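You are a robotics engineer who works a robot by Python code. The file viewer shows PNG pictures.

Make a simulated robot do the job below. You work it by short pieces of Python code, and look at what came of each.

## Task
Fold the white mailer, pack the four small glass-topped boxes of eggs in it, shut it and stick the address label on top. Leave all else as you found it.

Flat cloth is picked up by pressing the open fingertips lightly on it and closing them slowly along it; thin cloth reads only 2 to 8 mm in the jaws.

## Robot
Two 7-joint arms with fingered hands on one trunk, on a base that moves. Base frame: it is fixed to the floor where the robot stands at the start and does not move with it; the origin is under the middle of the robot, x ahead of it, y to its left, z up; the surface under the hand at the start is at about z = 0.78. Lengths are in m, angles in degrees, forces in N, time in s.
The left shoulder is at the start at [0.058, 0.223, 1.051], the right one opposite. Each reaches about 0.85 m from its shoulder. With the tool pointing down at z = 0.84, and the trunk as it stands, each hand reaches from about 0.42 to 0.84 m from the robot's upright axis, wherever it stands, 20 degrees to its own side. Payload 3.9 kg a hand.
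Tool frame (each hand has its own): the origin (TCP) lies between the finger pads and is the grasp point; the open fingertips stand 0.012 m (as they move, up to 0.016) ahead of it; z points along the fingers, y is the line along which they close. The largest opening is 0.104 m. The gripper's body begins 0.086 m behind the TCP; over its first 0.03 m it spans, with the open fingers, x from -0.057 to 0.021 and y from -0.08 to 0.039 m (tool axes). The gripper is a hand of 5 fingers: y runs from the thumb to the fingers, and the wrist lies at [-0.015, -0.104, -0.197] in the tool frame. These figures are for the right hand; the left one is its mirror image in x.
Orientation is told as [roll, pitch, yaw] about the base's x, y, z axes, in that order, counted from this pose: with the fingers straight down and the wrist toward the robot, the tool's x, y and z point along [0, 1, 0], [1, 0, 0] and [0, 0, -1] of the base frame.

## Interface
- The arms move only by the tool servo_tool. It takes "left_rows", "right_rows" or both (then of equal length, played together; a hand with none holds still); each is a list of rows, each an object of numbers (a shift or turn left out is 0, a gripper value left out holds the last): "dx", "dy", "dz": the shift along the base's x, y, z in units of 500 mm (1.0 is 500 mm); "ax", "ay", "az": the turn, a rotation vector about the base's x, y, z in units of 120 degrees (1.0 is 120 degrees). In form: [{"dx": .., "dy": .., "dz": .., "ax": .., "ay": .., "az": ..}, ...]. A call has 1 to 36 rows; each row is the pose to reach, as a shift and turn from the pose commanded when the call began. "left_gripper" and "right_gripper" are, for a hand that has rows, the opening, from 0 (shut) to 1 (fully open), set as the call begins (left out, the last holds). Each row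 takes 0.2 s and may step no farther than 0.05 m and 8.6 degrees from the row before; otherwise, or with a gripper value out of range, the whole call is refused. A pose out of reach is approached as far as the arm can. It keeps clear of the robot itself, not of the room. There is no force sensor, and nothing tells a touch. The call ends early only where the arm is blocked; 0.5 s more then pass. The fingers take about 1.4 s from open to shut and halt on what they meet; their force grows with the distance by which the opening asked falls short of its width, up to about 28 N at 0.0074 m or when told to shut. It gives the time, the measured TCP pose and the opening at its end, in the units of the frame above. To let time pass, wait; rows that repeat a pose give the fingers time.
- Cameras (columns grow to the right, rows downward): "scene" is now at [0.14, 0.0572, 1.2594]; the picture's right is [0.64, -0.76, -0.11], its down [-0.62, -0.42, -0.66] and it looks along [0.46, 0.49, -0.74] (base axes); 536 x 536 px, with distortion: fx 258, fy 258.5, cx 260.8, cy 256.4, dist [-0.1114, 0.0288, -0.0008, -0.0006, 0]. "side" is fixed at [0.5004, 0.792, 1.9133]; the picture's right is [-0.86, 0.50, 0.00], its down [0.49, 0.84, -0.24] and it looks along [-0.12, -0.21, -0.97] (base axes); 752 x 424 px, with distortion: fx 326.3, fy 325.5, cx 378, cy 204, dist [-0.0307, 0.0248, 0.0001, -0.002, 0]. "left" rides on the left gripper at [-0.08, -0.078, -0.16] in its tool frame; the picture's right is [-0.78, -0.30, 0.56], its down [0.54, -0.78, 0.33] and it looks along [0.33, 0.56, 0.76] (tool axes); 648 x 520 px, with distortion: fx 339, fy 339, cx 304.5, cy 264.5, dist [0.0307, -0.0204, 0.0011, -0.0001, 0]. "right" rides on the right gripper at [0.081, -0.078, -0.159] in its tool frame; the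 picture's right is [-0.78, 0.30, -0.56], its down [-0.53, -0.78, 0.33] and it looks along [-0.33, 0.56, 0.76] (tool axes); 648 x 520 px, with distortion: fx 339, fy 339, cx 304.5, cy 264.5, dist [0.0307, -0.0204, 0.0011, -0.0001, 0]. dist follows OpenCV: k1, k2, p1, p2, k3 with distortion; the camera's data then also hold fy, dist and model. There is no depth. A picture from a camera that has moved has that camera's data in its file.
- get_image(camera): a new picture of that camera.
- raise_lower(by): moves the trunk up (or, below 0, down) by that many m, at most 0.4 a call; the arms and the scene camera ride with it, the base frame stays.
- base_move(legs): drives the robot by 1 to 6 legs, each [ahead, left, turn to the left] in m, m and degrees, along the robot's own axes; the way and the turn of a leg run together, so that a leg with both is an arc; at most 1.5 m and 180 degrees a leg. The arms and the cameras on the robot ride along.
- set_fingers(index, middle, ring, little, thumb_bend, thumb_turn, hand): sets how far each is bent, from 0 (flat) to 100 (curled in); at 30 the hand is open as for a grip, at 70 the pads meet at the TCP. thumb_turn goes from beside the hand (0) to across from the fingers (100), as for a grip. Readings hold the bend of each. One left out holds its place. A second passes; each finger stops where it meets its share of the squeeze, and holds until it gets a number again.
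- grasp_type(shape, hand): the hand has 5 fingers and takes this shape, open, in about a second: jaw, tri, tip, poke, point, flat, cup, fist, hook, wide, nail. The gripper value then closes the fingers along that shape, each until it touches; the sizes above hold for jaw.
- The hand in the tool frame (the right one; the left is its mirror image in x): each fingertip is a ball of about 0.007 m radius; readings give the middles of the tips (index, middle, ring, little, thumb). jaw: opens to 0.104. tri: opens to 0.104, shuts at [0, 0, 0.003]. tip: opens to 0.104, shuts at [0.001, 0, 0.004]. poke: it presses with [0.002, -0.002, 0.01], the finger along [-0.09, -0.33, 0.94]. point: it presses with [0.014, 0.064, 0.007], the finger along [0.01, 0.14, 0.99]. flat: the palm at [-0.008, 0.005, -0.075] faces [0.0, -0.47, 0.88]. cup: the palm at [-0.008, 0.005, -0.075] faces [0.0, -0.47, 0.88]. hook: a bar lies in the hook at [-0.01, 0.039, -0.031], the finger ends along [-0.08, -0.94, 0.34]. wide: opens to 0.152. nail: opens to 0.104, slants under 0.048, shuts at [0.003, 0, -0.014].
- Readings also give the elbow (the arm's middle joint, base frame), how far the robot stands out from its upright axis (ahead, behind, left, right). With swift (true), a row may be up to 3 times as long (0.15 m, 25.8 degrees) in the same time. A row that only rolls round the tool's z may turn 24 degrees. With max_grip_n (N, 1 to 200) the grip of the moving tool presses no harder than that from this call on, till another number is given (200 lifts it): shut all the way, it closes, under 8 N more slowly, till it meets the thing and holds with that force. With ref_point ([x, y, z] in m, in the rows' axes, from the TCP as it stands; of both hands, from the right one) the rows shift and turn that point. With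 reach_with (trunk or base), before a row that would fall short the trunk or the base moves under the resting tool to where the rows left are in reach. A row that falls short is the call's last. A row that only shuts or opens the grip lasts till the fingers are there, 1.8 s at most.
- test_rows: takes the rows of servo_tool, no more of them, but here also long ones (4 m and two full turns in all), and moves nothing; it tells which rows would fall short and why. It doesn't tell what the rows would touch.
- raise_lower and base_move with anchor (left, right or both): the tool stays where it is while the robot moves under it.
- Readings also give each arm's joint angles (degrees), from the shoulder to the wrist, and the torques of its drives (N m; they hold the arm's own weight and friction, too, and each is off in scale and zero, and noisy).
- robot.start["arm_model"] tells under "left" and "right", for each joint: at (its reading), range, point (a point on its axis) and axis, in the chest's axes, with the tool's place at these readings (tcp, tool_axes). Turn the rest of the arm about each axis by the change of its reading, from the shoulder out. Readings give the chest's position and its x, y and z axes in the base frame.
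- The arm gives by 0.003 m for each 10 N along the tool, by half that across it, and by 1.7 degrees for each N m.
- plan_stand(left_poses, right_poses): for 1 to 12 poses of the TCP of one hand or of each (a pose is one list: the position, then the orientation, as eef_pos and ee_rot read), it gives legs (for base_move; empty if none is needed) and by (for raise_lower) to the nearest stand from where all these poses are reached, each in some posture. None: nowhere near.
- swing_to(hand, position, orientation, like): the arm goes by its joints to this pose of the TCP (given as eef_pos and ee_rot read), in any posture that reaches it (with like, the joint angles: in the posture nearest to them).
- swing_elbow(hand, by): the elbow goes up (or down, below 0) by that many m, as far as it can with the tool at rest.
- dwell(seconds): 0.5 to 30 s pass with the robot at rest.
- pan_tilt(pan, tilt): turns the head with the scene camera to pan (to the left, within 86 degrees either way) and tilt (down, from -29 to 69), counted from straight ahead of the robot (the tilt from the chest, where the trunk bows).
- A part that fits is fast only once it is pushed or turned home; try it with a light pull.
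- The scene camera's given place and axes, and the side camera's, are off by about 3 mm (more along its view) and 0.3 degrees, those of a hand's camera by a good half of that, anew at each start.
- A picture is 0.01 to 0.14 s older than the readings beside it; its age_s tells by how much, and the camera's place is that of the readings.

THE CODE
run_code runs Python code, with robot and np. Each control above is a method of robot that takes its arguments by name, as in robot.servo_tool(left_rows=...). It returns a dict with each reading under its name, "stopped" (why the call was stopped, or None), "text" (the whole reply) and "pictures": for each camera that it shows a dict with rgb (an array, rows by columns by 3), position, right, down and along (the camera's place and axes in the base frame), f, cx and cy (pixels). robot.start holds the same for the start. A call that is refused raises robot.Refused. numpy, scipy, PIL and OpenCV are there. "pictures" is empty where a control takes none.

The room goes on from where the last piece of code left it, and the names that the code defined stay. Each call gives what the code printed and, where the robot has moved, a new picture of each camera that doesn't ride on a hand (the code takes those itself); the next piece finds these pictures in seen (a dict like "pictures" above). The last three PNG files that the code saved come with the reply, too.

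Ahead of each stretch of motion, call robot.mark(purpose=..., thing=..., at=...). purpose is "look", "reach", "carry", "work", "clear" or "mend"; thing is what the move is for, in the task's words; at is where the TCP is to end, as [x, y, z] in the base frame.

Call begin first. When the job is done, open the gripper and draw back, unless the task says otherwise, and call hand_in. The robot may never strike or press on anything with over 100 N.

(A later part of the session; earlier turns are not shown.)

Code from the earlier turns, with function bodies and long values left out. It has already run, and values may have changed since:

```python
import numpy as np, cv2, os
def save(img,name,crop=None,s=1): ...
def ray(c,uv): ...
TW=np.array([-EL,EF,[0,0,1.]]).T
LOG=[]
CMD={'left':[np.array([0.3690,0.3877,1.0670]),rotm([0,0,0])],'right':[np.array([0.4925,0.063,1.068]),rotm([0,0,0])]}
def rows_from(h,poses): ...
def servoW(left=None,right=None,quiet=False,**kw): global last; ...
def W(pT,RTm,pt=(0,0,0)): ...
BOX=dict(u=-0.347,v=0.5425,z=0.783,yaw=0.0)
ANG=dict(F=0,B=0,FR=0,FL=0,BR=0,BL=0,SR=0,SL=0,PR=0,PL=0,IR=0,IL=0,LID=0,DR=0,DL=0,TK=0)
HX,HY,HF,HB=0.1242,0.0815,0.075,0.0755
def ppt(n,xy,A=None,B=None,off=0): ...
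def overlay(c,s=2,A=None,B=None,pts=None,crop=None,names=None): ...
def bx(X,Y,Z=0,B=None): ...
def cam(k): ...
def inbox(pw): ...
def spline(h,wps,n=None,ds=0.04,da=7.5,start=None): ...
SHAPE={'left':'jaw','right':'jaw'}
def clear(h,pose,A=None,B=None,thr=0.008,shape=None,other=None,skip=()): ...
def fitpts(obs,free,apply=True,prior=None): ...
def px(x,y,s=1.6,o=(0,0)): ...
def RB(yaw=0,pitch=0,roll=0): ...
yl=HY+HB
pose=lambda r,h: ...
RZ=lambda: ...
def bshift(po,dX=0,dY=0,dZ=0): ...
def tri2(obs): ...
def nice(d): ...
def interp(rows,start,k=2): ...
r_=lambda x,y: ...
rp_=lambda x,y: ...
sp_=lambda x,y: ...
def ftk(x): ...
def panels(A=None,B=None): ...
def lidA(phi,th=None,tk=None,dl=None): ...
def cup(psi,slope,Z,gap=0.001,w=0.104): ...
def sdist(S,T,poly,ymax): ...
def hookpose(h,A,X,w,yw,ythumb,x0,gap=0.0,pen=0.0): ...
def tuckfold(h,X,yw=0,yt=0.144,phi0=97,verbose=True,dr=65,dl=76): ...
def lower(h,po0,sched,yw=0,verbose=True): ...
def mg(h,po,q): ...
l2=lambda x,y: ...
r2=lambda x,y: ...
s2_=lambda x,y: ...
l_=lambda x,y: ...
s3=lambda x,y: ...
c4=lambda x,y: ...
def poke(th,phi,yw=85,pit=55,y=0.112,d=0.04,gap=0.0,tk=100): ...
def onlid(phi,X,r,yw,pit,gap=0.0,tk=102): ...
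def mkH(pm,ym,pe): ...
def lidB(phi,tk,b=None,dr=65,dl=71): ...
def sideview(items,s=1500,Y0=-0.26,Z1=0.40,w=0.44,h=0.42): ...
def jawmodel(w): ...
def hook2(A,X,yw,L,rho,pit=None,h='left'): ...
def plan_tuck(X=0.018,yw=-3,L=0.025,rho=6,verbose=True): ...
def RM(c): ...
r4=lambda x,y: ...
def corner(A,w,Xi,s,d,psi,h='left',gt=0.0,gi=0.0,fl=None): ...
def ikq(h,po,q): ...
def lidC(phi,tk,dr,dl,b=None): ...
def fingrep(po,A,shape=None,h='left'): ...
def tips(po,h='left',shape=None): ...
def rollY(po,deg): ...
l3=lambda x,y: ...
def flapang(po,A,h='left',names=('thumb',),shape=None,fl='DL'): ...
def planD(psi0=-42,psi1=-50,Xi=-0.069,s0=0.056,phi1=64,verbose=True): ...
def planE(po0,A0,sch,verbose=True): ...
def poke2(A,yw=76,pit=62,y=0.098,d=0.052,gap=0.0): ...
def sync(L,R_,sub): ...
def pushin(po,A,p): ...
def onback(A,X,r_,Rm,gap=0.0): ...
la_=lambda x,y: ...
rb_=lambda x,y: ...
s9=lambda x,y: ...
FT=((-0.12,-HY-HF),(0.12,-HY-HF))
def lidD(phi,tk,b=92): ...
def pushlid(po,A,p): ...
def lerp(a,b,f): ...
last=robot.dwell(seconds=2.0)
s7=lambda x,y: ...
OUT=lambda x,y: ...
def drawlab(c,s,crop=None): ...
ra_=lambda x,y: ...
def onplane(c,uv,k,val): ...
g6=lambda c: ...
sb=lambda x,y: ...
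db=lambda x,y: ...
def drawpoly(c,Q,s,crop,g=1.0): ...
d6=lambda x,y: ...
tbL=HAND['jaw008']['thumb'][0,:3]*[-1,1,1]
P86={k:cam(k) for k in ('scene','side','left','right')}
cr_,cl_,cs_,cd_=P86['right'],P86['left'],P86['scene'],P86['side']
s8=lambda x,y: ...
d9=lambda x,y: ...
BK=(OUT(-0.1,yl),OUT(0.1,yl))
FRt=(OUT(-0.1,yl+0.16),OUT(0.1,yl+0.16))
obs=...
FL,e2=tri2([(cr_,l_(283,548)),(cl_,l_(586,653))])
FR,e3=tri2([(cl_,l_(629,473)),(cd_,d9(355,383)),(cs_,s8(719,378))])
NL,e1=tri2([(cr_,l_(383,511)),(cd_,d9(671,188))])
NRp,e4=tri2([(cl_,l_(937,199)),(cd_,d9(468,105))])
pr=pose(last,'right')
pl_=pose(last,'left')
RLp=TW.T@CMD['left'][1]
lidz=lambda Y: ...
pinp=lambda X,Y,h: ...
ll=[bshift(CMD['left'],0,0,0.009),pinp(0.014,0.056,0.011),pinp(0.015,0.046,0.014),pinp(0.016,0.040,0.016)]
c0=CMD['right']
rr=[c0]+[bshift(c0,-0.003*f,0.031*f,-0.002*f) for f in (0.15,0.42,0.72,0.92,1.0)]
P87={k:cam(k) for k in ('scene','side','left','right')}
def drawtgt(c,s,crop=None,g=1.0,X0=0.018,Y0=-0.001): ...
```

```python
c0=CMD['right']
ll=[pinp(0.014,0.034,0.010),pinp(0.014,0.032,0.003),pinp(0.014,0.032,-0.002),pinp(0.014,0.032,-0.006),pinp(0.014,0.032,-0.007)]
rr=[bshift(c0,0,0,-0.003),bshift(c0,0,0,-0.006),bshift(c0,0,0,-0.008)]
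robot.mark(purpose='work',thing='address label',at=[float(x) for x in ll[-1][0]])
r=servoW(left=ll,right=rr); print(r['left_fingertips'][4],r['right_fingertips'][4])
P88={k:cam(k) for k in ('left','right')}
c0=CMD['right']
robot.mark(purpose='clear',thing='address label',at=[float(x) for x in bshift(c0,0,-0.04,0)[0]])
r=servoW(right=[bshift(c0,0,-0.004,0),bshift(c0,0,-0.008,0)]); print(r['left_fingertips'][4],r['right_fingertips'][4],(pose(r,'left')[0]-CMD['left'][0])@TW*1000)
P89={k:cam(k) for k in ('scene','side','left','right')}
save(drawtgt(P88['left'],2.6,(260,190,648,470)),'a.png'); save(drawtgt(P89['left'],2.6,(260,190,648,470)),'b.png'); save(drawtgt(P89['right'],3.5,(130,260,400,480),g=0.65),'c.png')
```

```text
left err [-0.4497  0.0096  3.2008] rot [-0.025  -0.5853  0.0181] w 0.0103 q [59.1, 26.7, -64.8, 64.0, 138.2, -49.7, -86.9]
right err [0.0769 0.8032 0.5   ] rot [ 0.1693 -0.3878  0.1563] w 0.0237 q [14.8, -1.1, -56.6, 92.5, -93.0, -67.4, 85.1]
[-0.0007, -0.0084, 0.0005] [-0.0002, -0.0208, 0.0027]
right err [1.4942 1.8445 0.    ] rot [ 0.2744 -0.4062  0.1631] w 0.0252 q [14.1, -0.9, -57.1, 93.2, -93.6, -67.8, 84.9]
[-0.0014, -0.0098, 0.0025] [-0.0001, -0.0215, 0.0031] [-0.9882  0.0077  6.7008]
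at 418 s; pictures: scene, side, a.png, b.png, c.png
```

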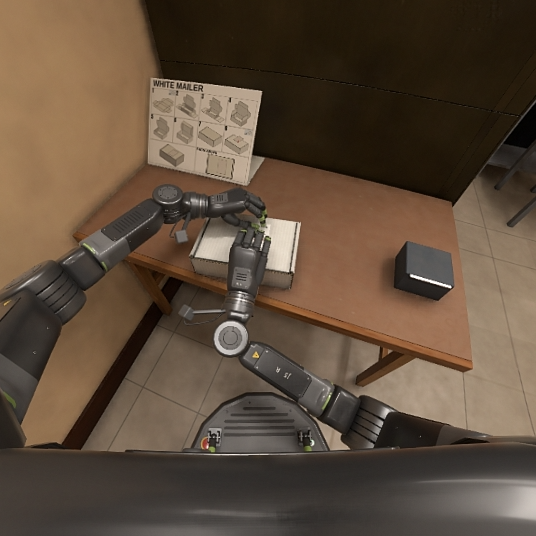

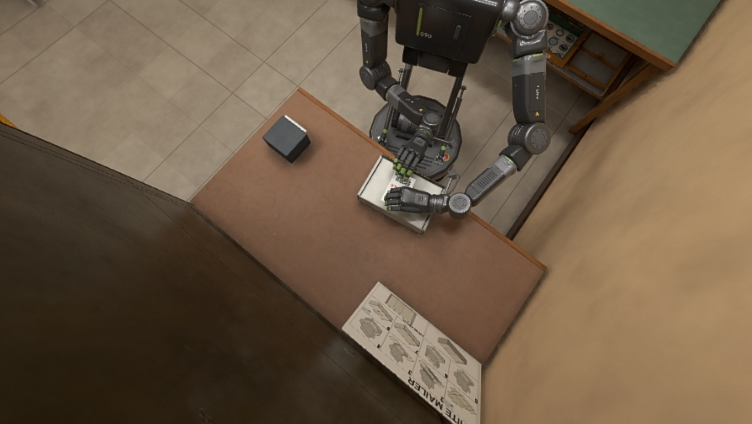

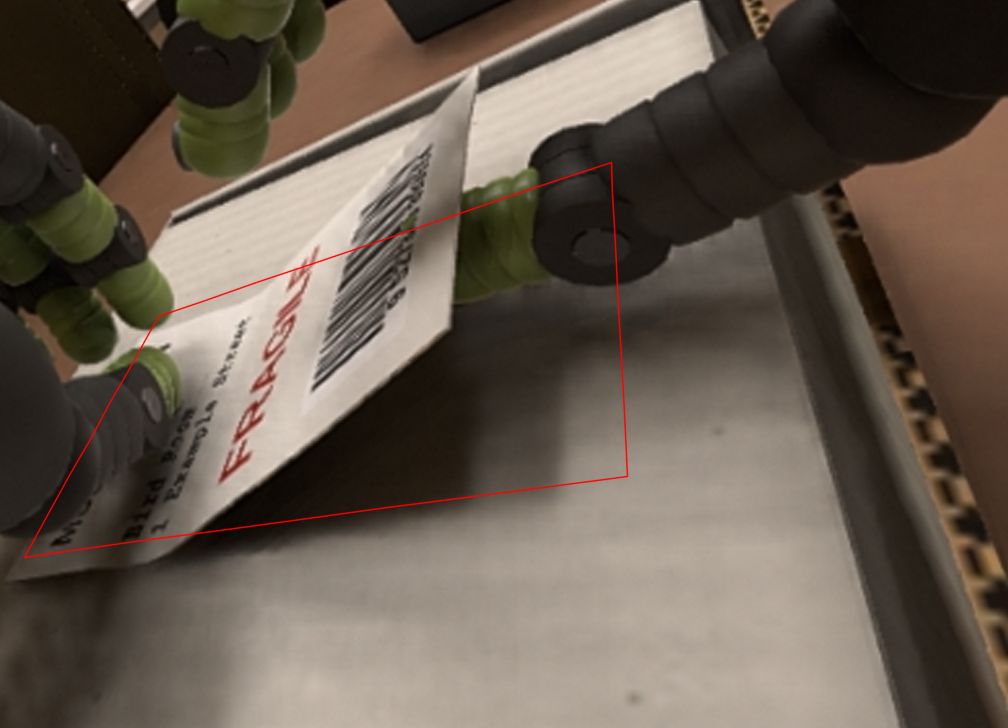

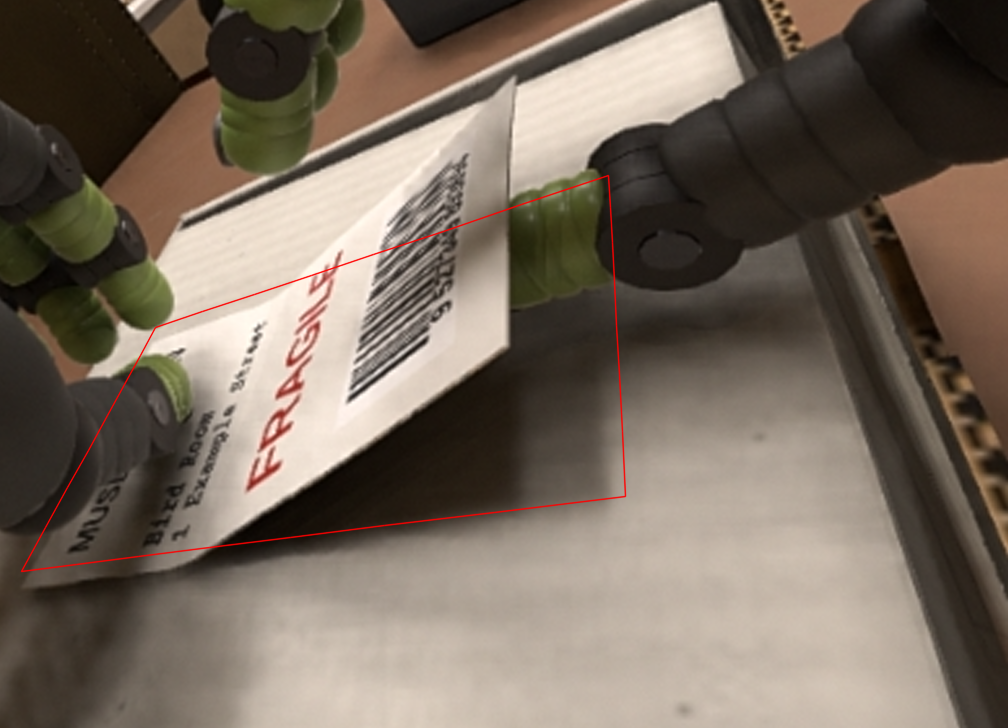

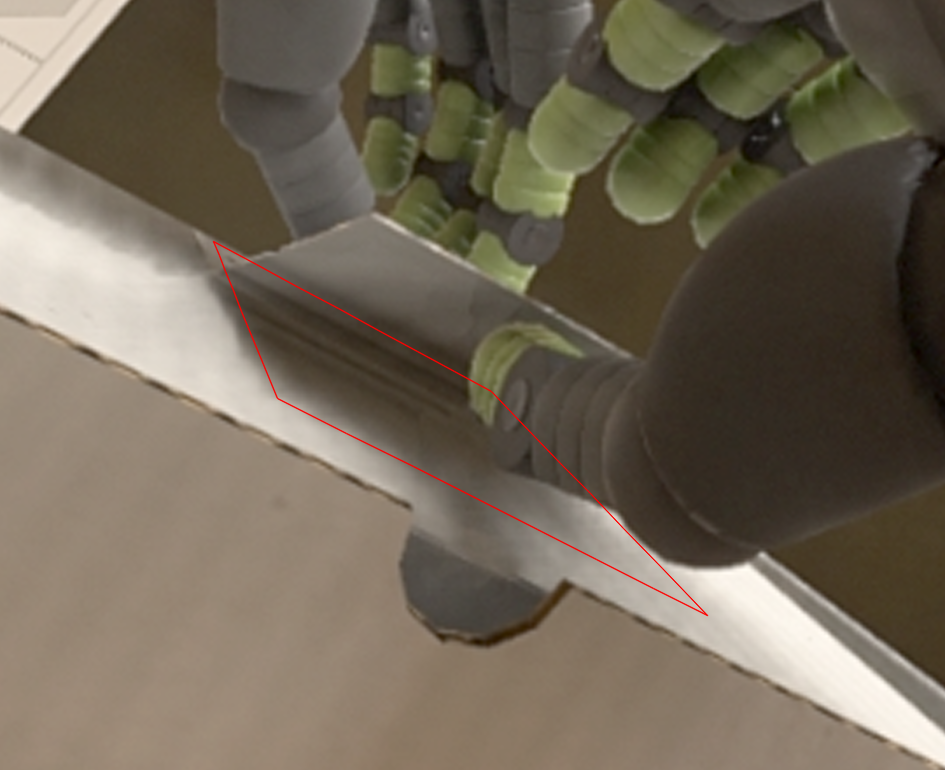

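```python
cr_,cl_,cs_,cd_=P89['right'],P89['left'],P89['scene'],P89['side']
save(overlay(cs_,8,crop=(180,185,315,300),names=('LID','F')),'a.png'); save(overlay(cl_,1.6,names=('LID','F','SR')),'b.png')
tbR=np.array([0,-0.0208,0.003]); c0=CMD['right']; th0=inbox(c0[0]+c0[1]@tbR); print(np.round(th0,4))
yw_now=np.degrees(np.arctan2(-(RZ().T@TW.T@c0[1][:,2])[0],(RZ().T@TW.T@c0[1][:,2])[1])); print(yw_now)
PP=[]
for pit,dy,dz in ((60,0,0),(52,0,-0.001),(44,0,-0.003),(36,0,-0.005),(28,0,-0.006),(21,-0.002,-0.007),(21,-0.012,-0.007)):
    po=W(bx(*(th0+[0,dy,dz])),RB(yw_now,pit,0),tbR); PP.append(po)
    q,e,m,el=ikq('right',po,last['right_joint angles'])
    print(pit,np.round(inbox(po[0]),3),np.round(q),nice(clear('right',po,ANG,thr=0.012,other=pose(last,'left'))))
t=robot.test_rows(right_rows=rows_from('right',PP)); print(t['text'][:200])
```

```text
[ 0.012  -0.0511  0.0906]
0.3802515174116185
60 [ 0.012 -0.043  0.11 ] [ 18.   0. -60.  97. -79. -73.  77.] {'thumb-F': 10, 'thumb-LID': 11}
52 [ 0.012 -0.041  0.108] [ 19.  -1. -58. 101. -69. -75.  69.] {'thumb-LID': 10}
44 [ 0.012 -0.038  0.104] [ 21.  -2. -56. 103. -59. -78.  63.] {'thumb-LID': 8}
36 [ 0.012 -0.036  0.1  ] [ 23.  -3. -54. 104. -50. -83.  58.] {'thumb-LID': 6}
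28 [ 0.012 -0.034  0.097] [ 26.  -5. -51. 104. -41. -88.  54.] {'thumb-LID': 5, 'middle-other index': 19}
21 [ 0.012 -0.035  0.094] [ 29.  -6. -49. 103. -34. -92.  51.] {'thumb-LID': 4, 'middle-other index': 15}
21 [ 0.012 -0.045  0.094] [ 27.  -7. -49. 105. -36. -93.  50.] {'thumb-LID': 4}
every row is in reach
right fingertips at the last pose, as now bent (base frame): [[0.261, 0.552, 0.878], [0.269, 0.537, 0.878], [0.276, 0.523, 0.882], [0.283, 0.508, 0.895], [0.231, 0.526, 0.865]]
at 418 s; pictures: scene, side, a.png, b.png
```

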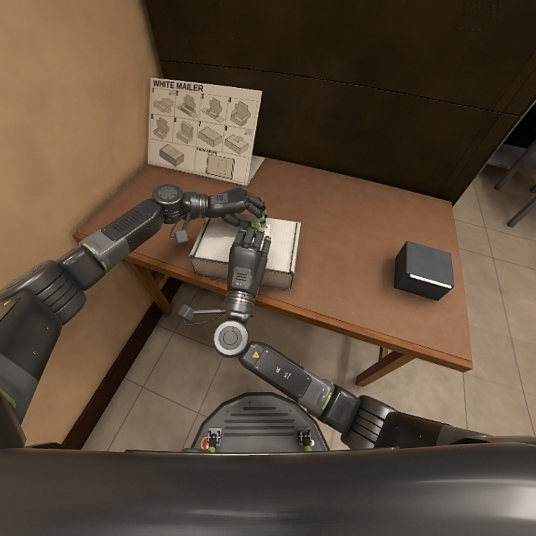

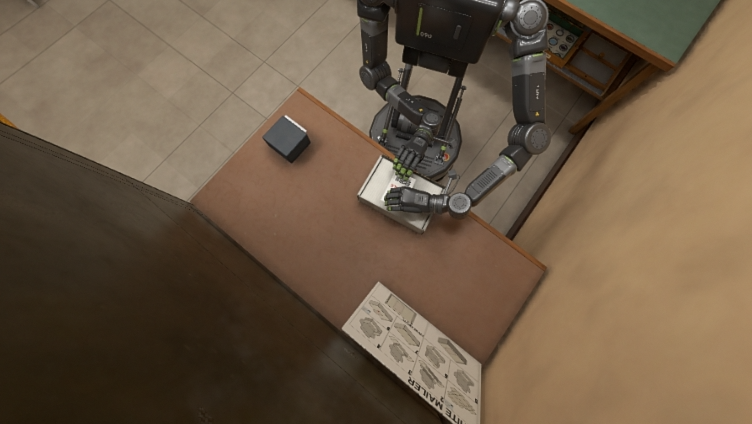

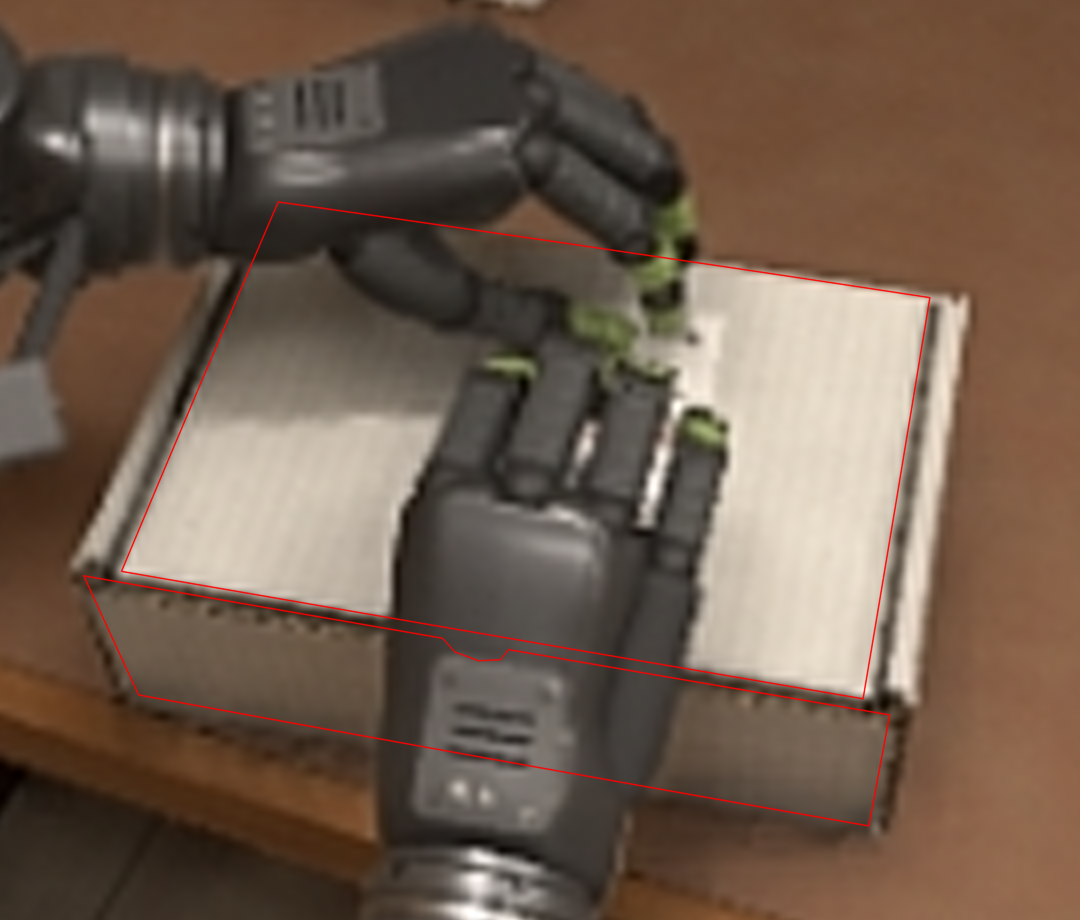

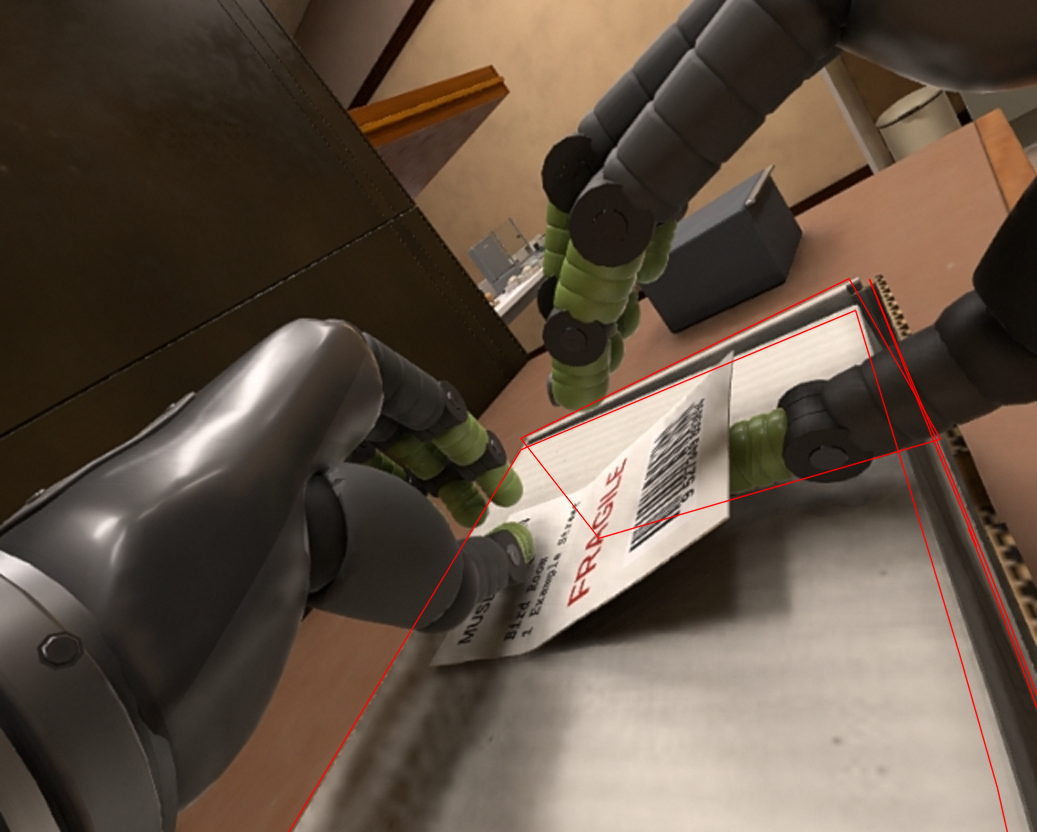

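```python
PP=[W(bx(*(th0+[0,dy,dz])),RB(yw_now,pit,0),tbR) for pit,dy,dz in ((61,0.001,0),(53,0.001,-0.001),(45,0.001,-0.002),(37,0.001,-0.003),(29,0,-0.004),(22,-0.002,-0.005),(21,-0.005,-0.005))]
robot.mark(purpose='mend',thing='address label',at=[float(x) for x in PP[-1][0]])
r=servoW(right=PP); print(r['left_fingertips'][4],r['right_fingertips'][4],(pose(r,'left')[0]-CMD['left'][0])@TW*1000)
P90={k:cam(k) for k in ('scene','side','left','right')}
save(drawtgt(P90['left'],2.6,(260,150,648,470)),'a.png'); save(g6(P90['right']),'b.png',s=1.6); save(overlay(P90['scene'],8,crop=(180,185,315,300),names=('LID','F')),'c.png')
```

```text
right err [ 0.4931  0.9162 -0.5456] rot [ 0.4409 -0.2094  0.368 ] w 0.0229 q [30.6, -3.7, -51.2, 104.5, -31.9, -94.3, 53.2]
[0.0, -0.0117, 0.0009] [0.0004, -0.0203, 0.0026] [0.6642 0.1064 6.4008]
at 421 s; pictures: scene, side, a.png, b.png, c.png
```

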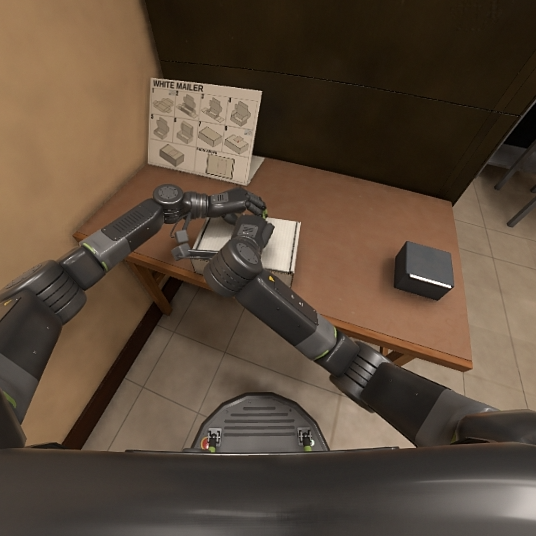

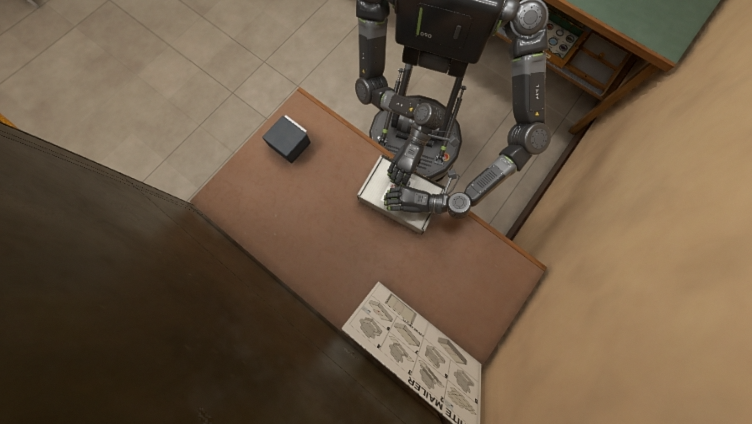

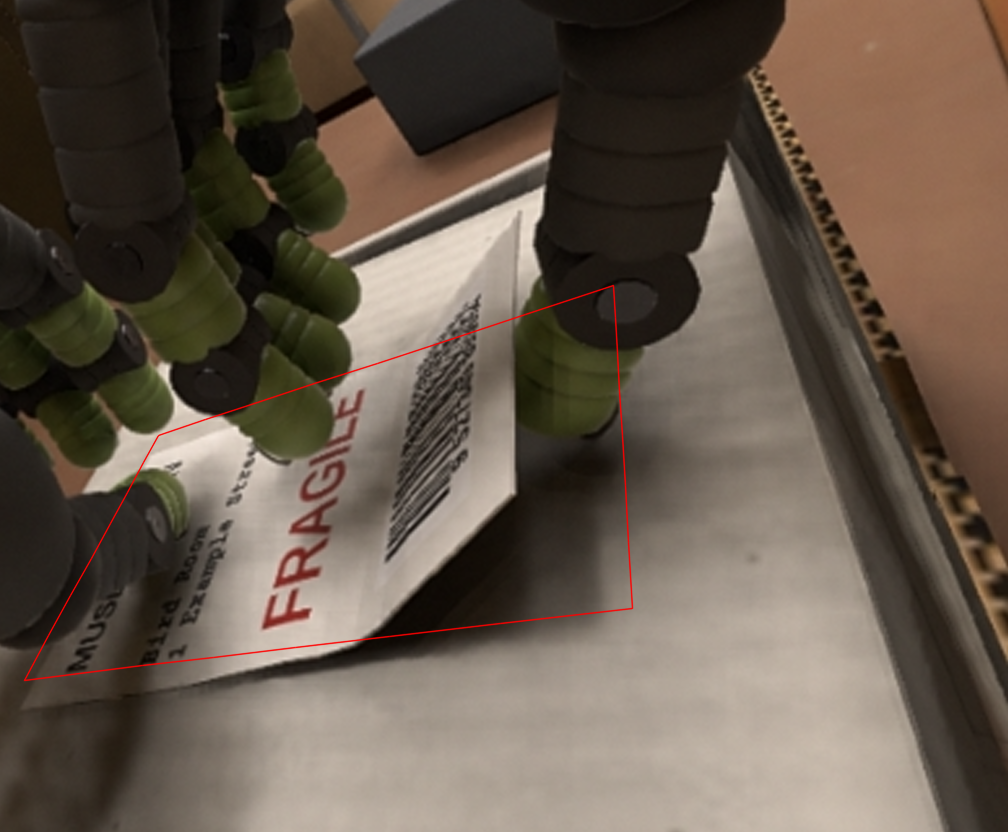

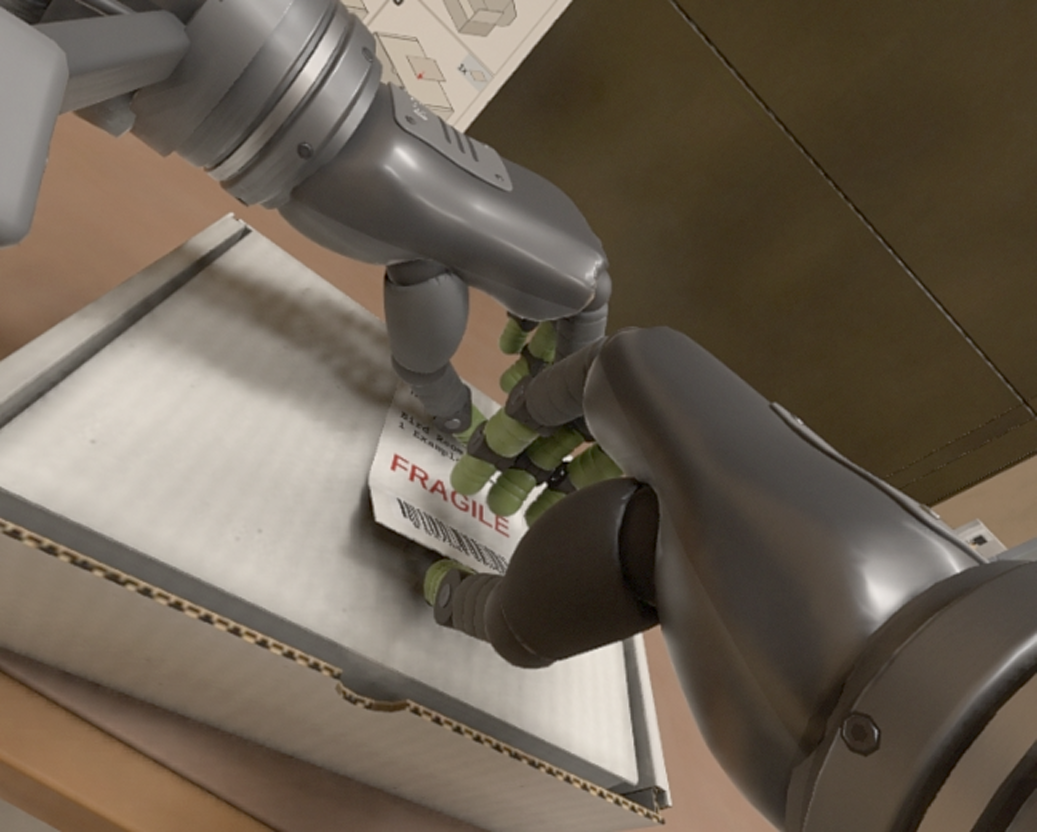

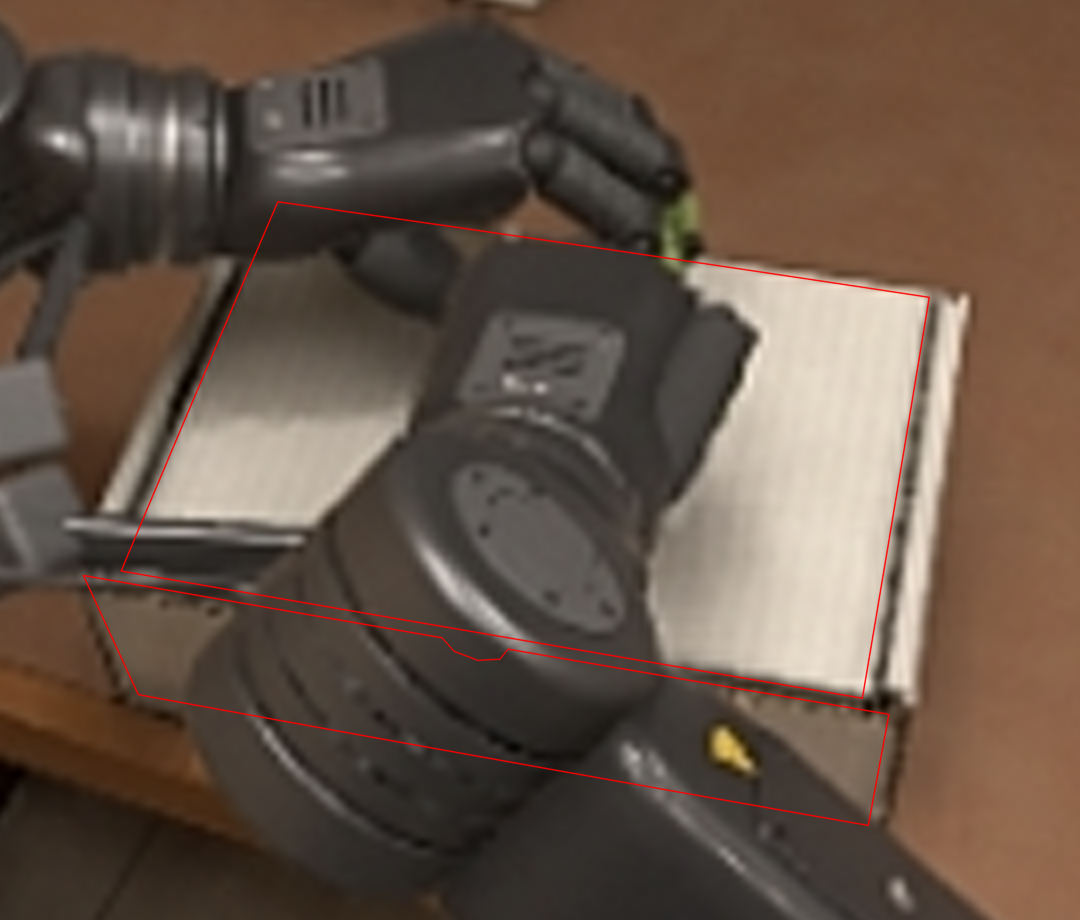

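```python
PP=[W(bx(*(th0+[0,dy,dz])),RB(yw_now,pit,0),tbR) for pit,dy,dz in ((19,-0.011,-0.005),(14,-0.018,-0.003),(7,-0.024,0.004))]
for po in PP: print(nice(clear('right',po,ANG,thr=0.008,other=pose(last,'left'))))
robot.mark(purpose='clear',thing='address label',at=[float(x) for x in PP[-1][0]])
r=servoW(right=PP); print(r['left_fingertips'][4],r['right_fingertips'],(pose(r,'left')[0]-CMD['left'][0])@TW*1000)
P91={k:cam(k) for k in ('scene','side','left','right')}
save(P91['left'],'a.png',s=1.6); save(P91['right'],'b.png',s=1.6); save(P91['scene'],'c.png',crop=(180,185,315,300),s=8)
```

```text
{'thumb-LID': 6}
{}
{}
right err [-0.4147  0.4183  1.2967] rot [0.1972 0.0332 0.4765] w 0.0229 q [38.2, -3.9, -49.5, 103.9, -14.5, -106.8, 54.0]
[0.0005, -0.0109, 0.0028] [[0.0056, 0.0194, 0.0044], [-0.0107, 0.0186, 0.0048], [-0.0263, 0.0201, 0.0004], [-0.0433, 0.0223, -0.0121], [0.0004, -0.0203, 0.0026]] [0.1993 0.2904 6.6008]
at 422 s; pictures: scene, side, a.png, b.png, c.png
```

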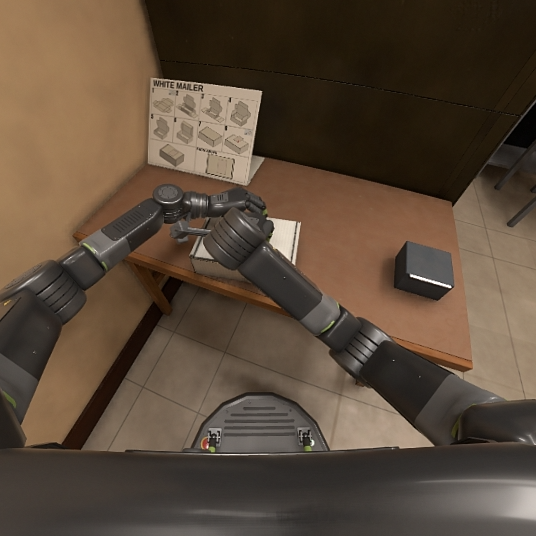

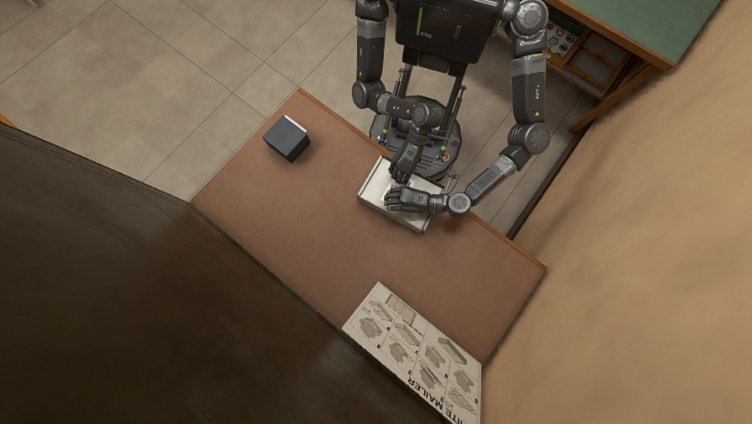

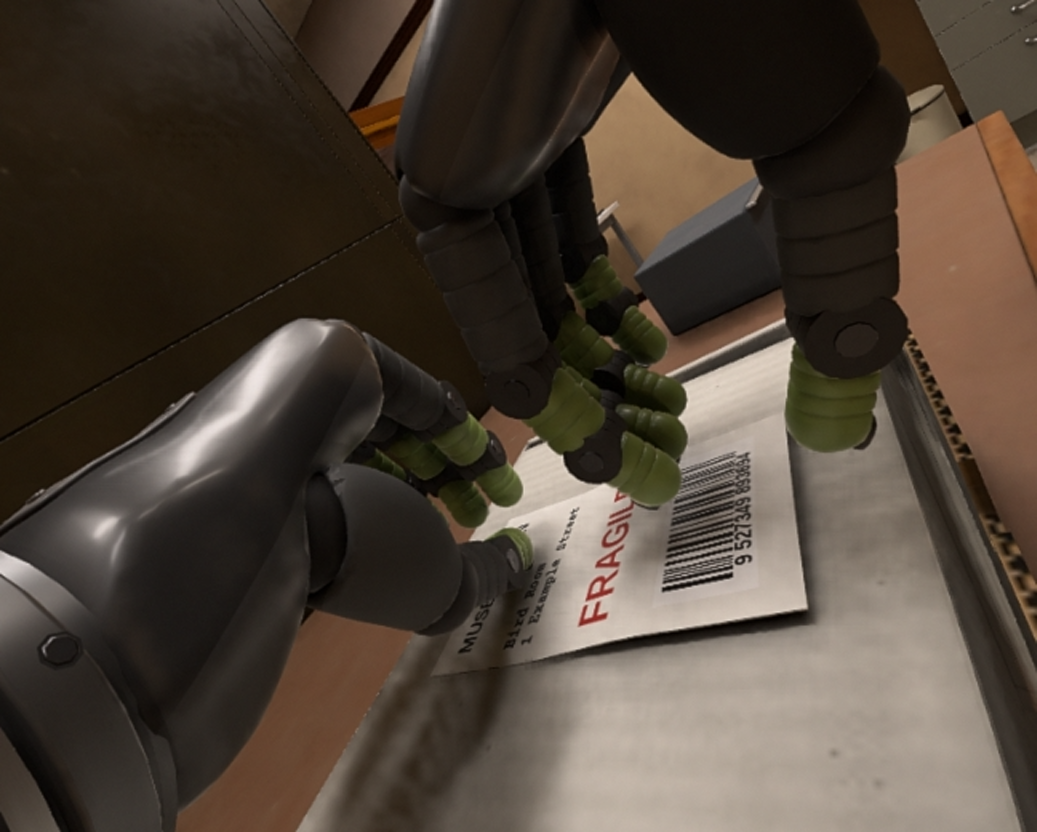

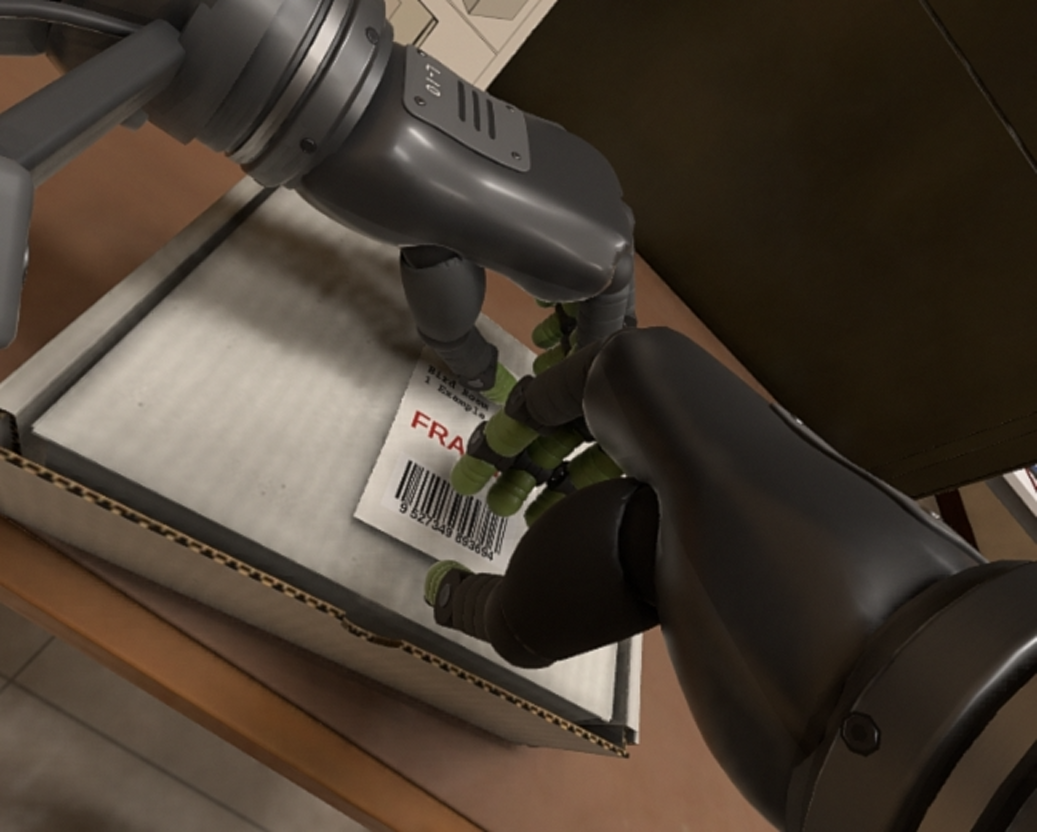

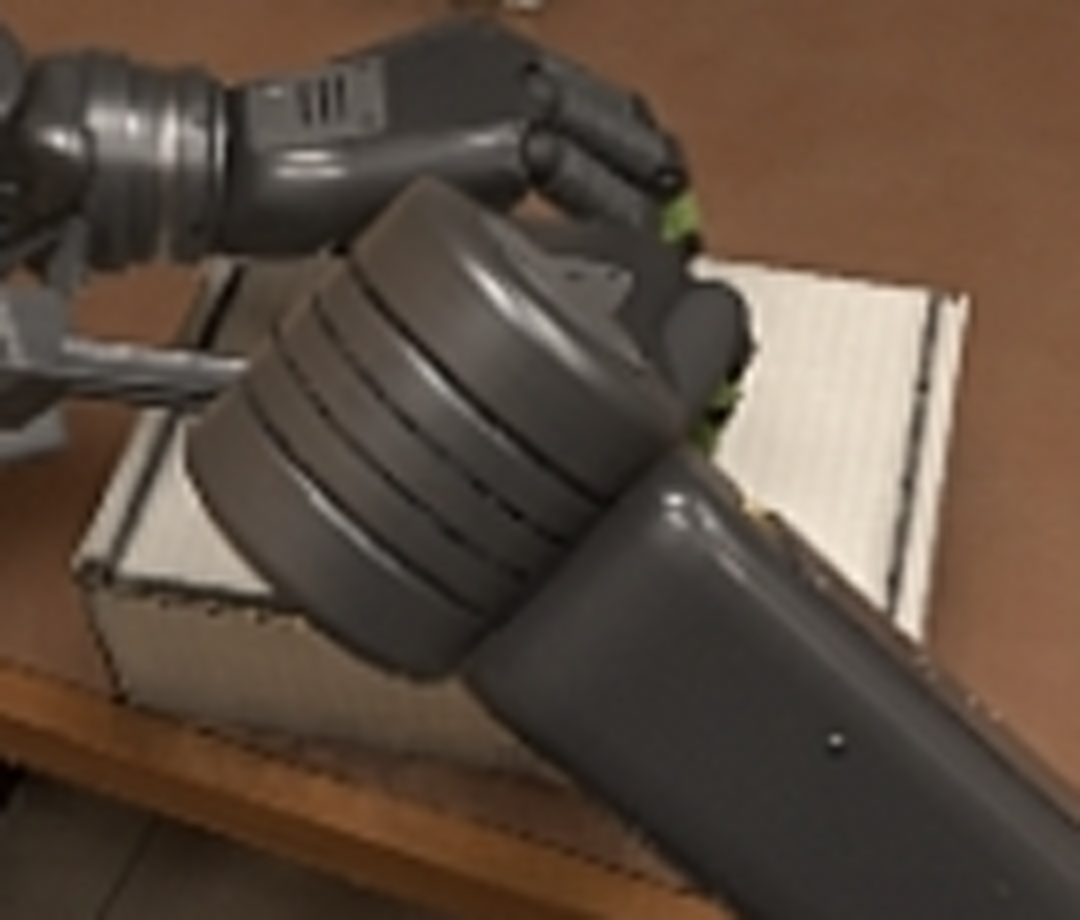

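```python
cr_,cl_,cs_=P91['right'],P91['left'],P91['scene']
obs=[(cr_,l_(33,430),'LID',OUT(-0.1142,yl+0.16)),(cr_,l_(612,724),'LID',OUT(0.1142,yl+0.16)),(cr_,l_(200,262),'LID',OUT(-0.1142,yl),OUT(-0.1142,yl+0.16)),(cr_,l_(520,343),'LID',*BK),(cr_,l_(627,756),'F',(0.1225,-HY-HF)),(cr_,l_(150,526),'F',*FT),
     (cl_,l_(530,449),'LID',OUT(0.1142,yl)),(cl_,l_(350,742),'LID',*BK),(cl_,l_(740,360),'LID',OUT(0.1142,yl),OUT(0.1142,yl+0.16)),(cl_,l_(962,660),'LID',*FRt),
     (cs_,s8(930,295),'LID',OUT(0.1142,yl)),(cs_,s8(118,572),'LID',OUT(-0.1142,yl+0.16)),(cs_,s8(122,700),'F',(-0.1225,-HY))]
fitpts(obs,['u','v','yaw','LID','F'],prior=[8,8,3,2,2]); print('phi',180-ANG['B']-ANG['LID'],'corner',np.round(ppt('base',(-0.123,-0.083)),3))
def onlidpt(c,uv,h=0.0005):
    T=panels()['LID'][0]; d=np.array(ray(c,uv)).reshape(-1)[:3]@TW; o=c['position']@TW; n=T[:3,2]; p0_=ppt('LID',(0,yl+0.08),off=-0.002-h); return inbox(TW@(o+d*((p0_-o)@n)/(d@n)))
NL,e1=tri2([(cr_,l_(355,517)),(cl_,l_(807,610))]); print('NL',np.round(inbox(TW@NL),4),e1,'FL',np.round(onlidpt(cl_,l_(433,676)),4),'near edge',np.round(onlidpt(cr_,l_(420,553),0.002),4),np.round(onlidpt(cl_,l_(787,425),0.002),4),'right edge',np.round(onlidpt(cl_,l_(560,500)),4),np.round(onlidpt(cl_,l_(740,433),0.002),4))
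print([np.round(inbox(TW@ppt('LID',(0,yl+y),off=-0.002)),4) for y in (0,0.08,0.16)])
pl_=pose(last,'left'); print('left thumb',np.round(inbox(pl_[0]+pl_[1]@np.array(last['left_fingertips'][4])),4))
```

```text
{'u': -0.4263, 'v': 0.4684, 'yaw': 9.0528, 'LID': 90.9445, 'F': 83.0226} res [ 0.4 -2.8 -1.2 -1.5  1.1  2.8  1.8  1.7  1.6 -4.7 -1.   3.   0.9 -5.5 -0.   0.   0.2  0.1  1.8  0.1]
phi -2.5652624544401306 corner [-0.535  0.367  0.781]
NL [-0.0213 -0.0579  0.0739] [ 1.3 -1.7  1.   0.2] FL [-0.0277  0.0512  0.0767] near edge [ 0.007  -0.0586  0.0733] [ 0.0492 -0.0552  0.0734] right edge [0.0494 0.0299 0.0758] [ 0.0532 -0.0412  0.0741]
[array([-0.    ,  0.0793,  0.0775]), array([-0.    , -0.0006,  0.0739]), array([ 0.    , -0.0806,  0.0703])]
left thumb [0.0144 0.0343 0.0835]
at 422 s; pictures: none, as the robot has not moved
```

```python
lidz=lambda Y:0.0739+(Y+0.0006)*0.045
pinp=lambda X,Y,h:W(bx(X,Y,lidz(Y)+0.008+h),RLp,tbL)
ftip=np.array([-0.0025,0.019,0.0046]); ca,sa=np.cos(np.radians(2.7)),np.sin(np.radians(2.7))
def wp(x,y,h,Rm):
    X=0.0135+ca*x-sa*y; Y=-0.001+sa*x+ca*y; return W(bx(X,Y,lidz(Y)+0.0073+h),Rm,ftip)
Rw=RB(6,-3,-1)
for Rm in (Rw,):
    po=wp(0.02,0,0,Rm); print([np.round(inbox(po[0]+po[1]@np.array(t_))-[0,0,lidz(inbox(po[0]+po[1]@np.array(t_))[1])],4) for t_ in last['right_fingertips']])
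ll=[pinp(0.013,0.033,0.002),pinp(0.004,0.032,0.011),pinp(-0.03,0.028,0.016),pinp(-0.066,0.023,0.013),pinp(-0.082,0.020,0.005),pinp(-0.083,0.020,-0.001),pinp(-0.083,0.020,-0.005)]
ra=[CMD['right']]*3+spline('right',[wp(0.017,0.02,0.016,RB(5,-1,-1)),wp(0.02,0.044,0.006,Rw)],n=4,ds=0.03)+[wp(0.02,0.045,0.0,Rw),wp(0.02,0.045,-0.003,Rw)]
path=[(0.02,y) for y in np.linspace(0.045,-0.040,9)[1:]]+[(0.018,-0.046),(0.008,-0.047),(-0.008,-0.047),(-0.018,-0.046)]+[(-0.02,y) for y in np.linspace(-0.040,0.046,9)]
rb=[wp(x,y,-0.003,Rw) for x,y in path]
LL=ll+[ll[-1]]*(len(ra)+len(rb)-len(ll))
for i,(a,b) in enumerate(zip(LL,ra+rb)):
    c_={k:v for k,v in clear('right',b,ANG,thr=0.004,other=a).items() if 'other' in k or k.startswith('thumb')}
    if c_: print(i,c_)
t=robot.test_rows(left_rows=rows_from('left',LL),right_rows=rows_from('right',ra+rb)); print(len(LL),t['text'][:400])
```

```text
[array([ 0.0254, -0.0005,  0.0074]), array([0.0417, 0.0004, 0.0072]), array([0.0569, 0.0038, 0.0117]), array([0.0733, 0.0084, 0.0241]), array([ 0.0347, -0.0393,  0.0131])]
8 {'thumb-LID': 2}
9 {'thumb-LID': 2}
10 {'thumb-LID': 2}
11 {'thumb-LID': 2}
12 {'thumb-LID': 2}
13 {'thumb-LID': 2}
14 {'thumb-LID': 2}
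15 {'thumb-LID': 2}
16 {'thumb-LID': 2, 'thumb-TK': 3}
17 {'thumb-F': 0, 'thumb-LID': 2, 'thumb-TK': 3}
18 {'thumb-F': -1, 'thumb-LID': 3, 'thumb-TK': 3}
19 {'thumb-F': -2, 'thumb-LID': 3, 'thumb-TK': 4}
20 {'thumb-F': 3, 'thumb-LID': 3, 'thumb-TK': 4}
21 {'thumb-LID': 2, 'thumb-TK': 3}
22 {'thumb-LID': 2}
23 {'thumb-LID': 2}
24 {'thumb-LID': 2}
25 {'thumb-LID': 2}
26 {'thumb-LID': 2}
27 {'thumb-LID': 2}
28 {'thumb-LID': 2}
29 {'thumb-LID': 2}
30 every row is in reach
left fingertips at the last pose, as now bent (base frame): [[0.264, 0.634, 0.873], [0.274, 0.647, 0.873], [0.284, 0.66, 0.876], [0.288, 0.676, 0.887], [0.254, 0.65, 0.859]]
right fingertips at the last pose, as now bent (base frame): [[0.307, 0.605, 0.862], [0.317, 0.592, 0.862], [0.328, 0.58, 0.867], [0.339, 0.569, 0.879], [0.28, 0.577, 0.865]]
at 422 s; pictures: scene, side
```

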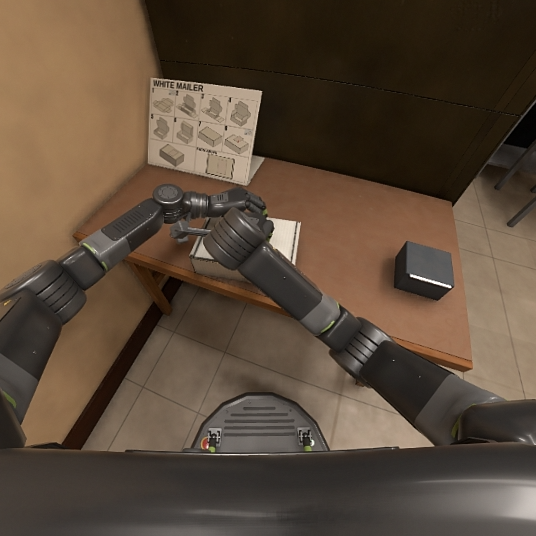

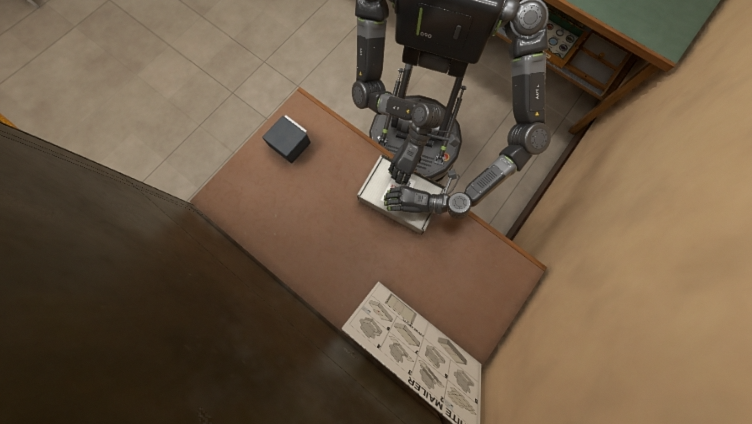

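```python
ftip=np.array([-0.0026,0.011,0.0039]); Rw=RB(6,-8,1); SHAPE['right']='jaw008'
po=wp(0.02,0,0,Rw); print([np.round(inbox(po[0]+po[1]@np.array(t_))-[0,0,lidz(inbox(po[0]+po[1]@np.array(t_))[1])],4) for t_ in [[0.0058,0.0112,0.0041],[-0.011,0.011,0.0036],[-0.0278,0.012,0.0008],[0.0001,-0.0118,0.0032]]])
ra=[bshift(CMD['right'],0,0,0.002),bshift(CMD['right'],0,0,0.004)]
ra+=spline('right',[wp(0.017,0.015,0.016,RB(5,-3,0)),wp(0.02,0.044,0.006,Rw)],n=5,ds=0.03,start=ra[-1])+[wp(0.02,0.045,0.0,Rw),wp(0.02,0.045,-0.003,Rw)]
rb=[wp(x,y,-0.003,Rw) for x,y in path]
LL=ll+[ll[-1]]*(len(ra)+len(rb)-len(ll))
for i,(a,b) in enumerate(zip(LL,ra+rb)):
    c_={k:v for k,v in clear('right',b,ANG,thr=0.002,other=a).items() if 'other' in k or k.startswith('thumb')}
    if c_: print(i,c_)
t=robot.test_rows(left_rows=rows_from('left',LL),right_rows=rows_from('right',ra+rb)); print(len(LL),t['text'][:300])
assert 'every row is in reach' in t['text']
robot.mark(purpose='work',thing='address label',at=[float(x) for x in rb[-1][0]])
r=servoW(left=ll,right=ra+rb[:1],right_gripper=0.077); print(r['left_fingertips'][4],r['right_fingertips'])
P92={k:cam(k) for k in ('scene','side','left','right')}
def drawlabel(c,s,crop=None,g=1.0):
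    Q=[bx(0.0135+ca*a*0.038-sa*b*0.0572,-0.001+sa*a*0.038+ca*b*0.0572,lidz(b*0.0572)) for a,b in ((-1,-1),(-1,1),(1,1),(1,-1))]
    return drawpoly(c,Q,s,crop or (0,0,c['rgb'].shape[1],c['rgb'].shape[0]),g)
save(drawlabel(P92['left'],1.6),'a.png'); save(drawlabel(P92['right'],1.6),'b.png')
```

```text
[array([ 0.0251, -0.0007,  0.0073]), array([0.0418, 0.0008, 0.0074]), array([0.0584, 0.0039, 0.0096]), array([ 0.0332, -0.0227,  0.0122])]
8 {'thumb-LID': 2}
9 {'thumb-LID': 2}
10 {'thumb-LID': 2}
11 {'thumb-LID': 2}
12 {'thumb-LID': 2}
13 {'thumb-LID': 2}
14 {'thumb-LID': 2}
15 {'thumb-LID': 2}
16 {'thumb-LID': 2}
17 {'thumb-LID': 2}
18 {'thumb-LID': 2}
19 {'thumb-LID': 2}
20 {'thumb-LID': 2}
21 {'thumb-LID': 2}
22 {'thumb-LID': 2}
23 {'thumb-LID': 2}
24 {'thumb-LID': 2}
25 {'thumb-LID': 2}
26 {'thumb-LID': 2}
27 {'thumb-LID': 2}
28 {'thumb-LID': 2}
29 {'thumb-LID': 2}
30 every row is in reach
left fingertips at the last pose, as now bent (base frame): [[0.264, 0.634, 0.873], [0.274, 0.647, 0.873], [0.284, 0.66, 0.876], [0.288, 0.676, 0.887], [0.254, 0.65, 0.859]]
right fingertips at the last pose, as now bent (base frame): [[0.313, 0.61, 0.861], [0.323, 0.596, 0.86]
left err [-2.1462  0.0963  4.3126] rot [ 0.0408 -0.5484 -0.1173] w 0.0086 q [58.9, 34.2, -61.5, 59.3, 142.3, -61.3, -91.9]
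right err [-0.411   3.3023  3.3932] rot [0.4307 0.3222 0.2202] w 0.0082 q [54.4, 4.7, -47.7, 85.3, 18.0, -98.0, 52.7]
[0.0003, -0.0083, 0.0022] [[0.0065, 0.0115, 0.0033], [-0.0112, 0.0111, 0.0036], [-0.0271, 0.0113, -0.0002], [-0.0414, 0.0136, -0.0126], [0.0002, -0.0126, 0.0036]]
at 425 s; pictures: scene, side, a.png, b.png
```

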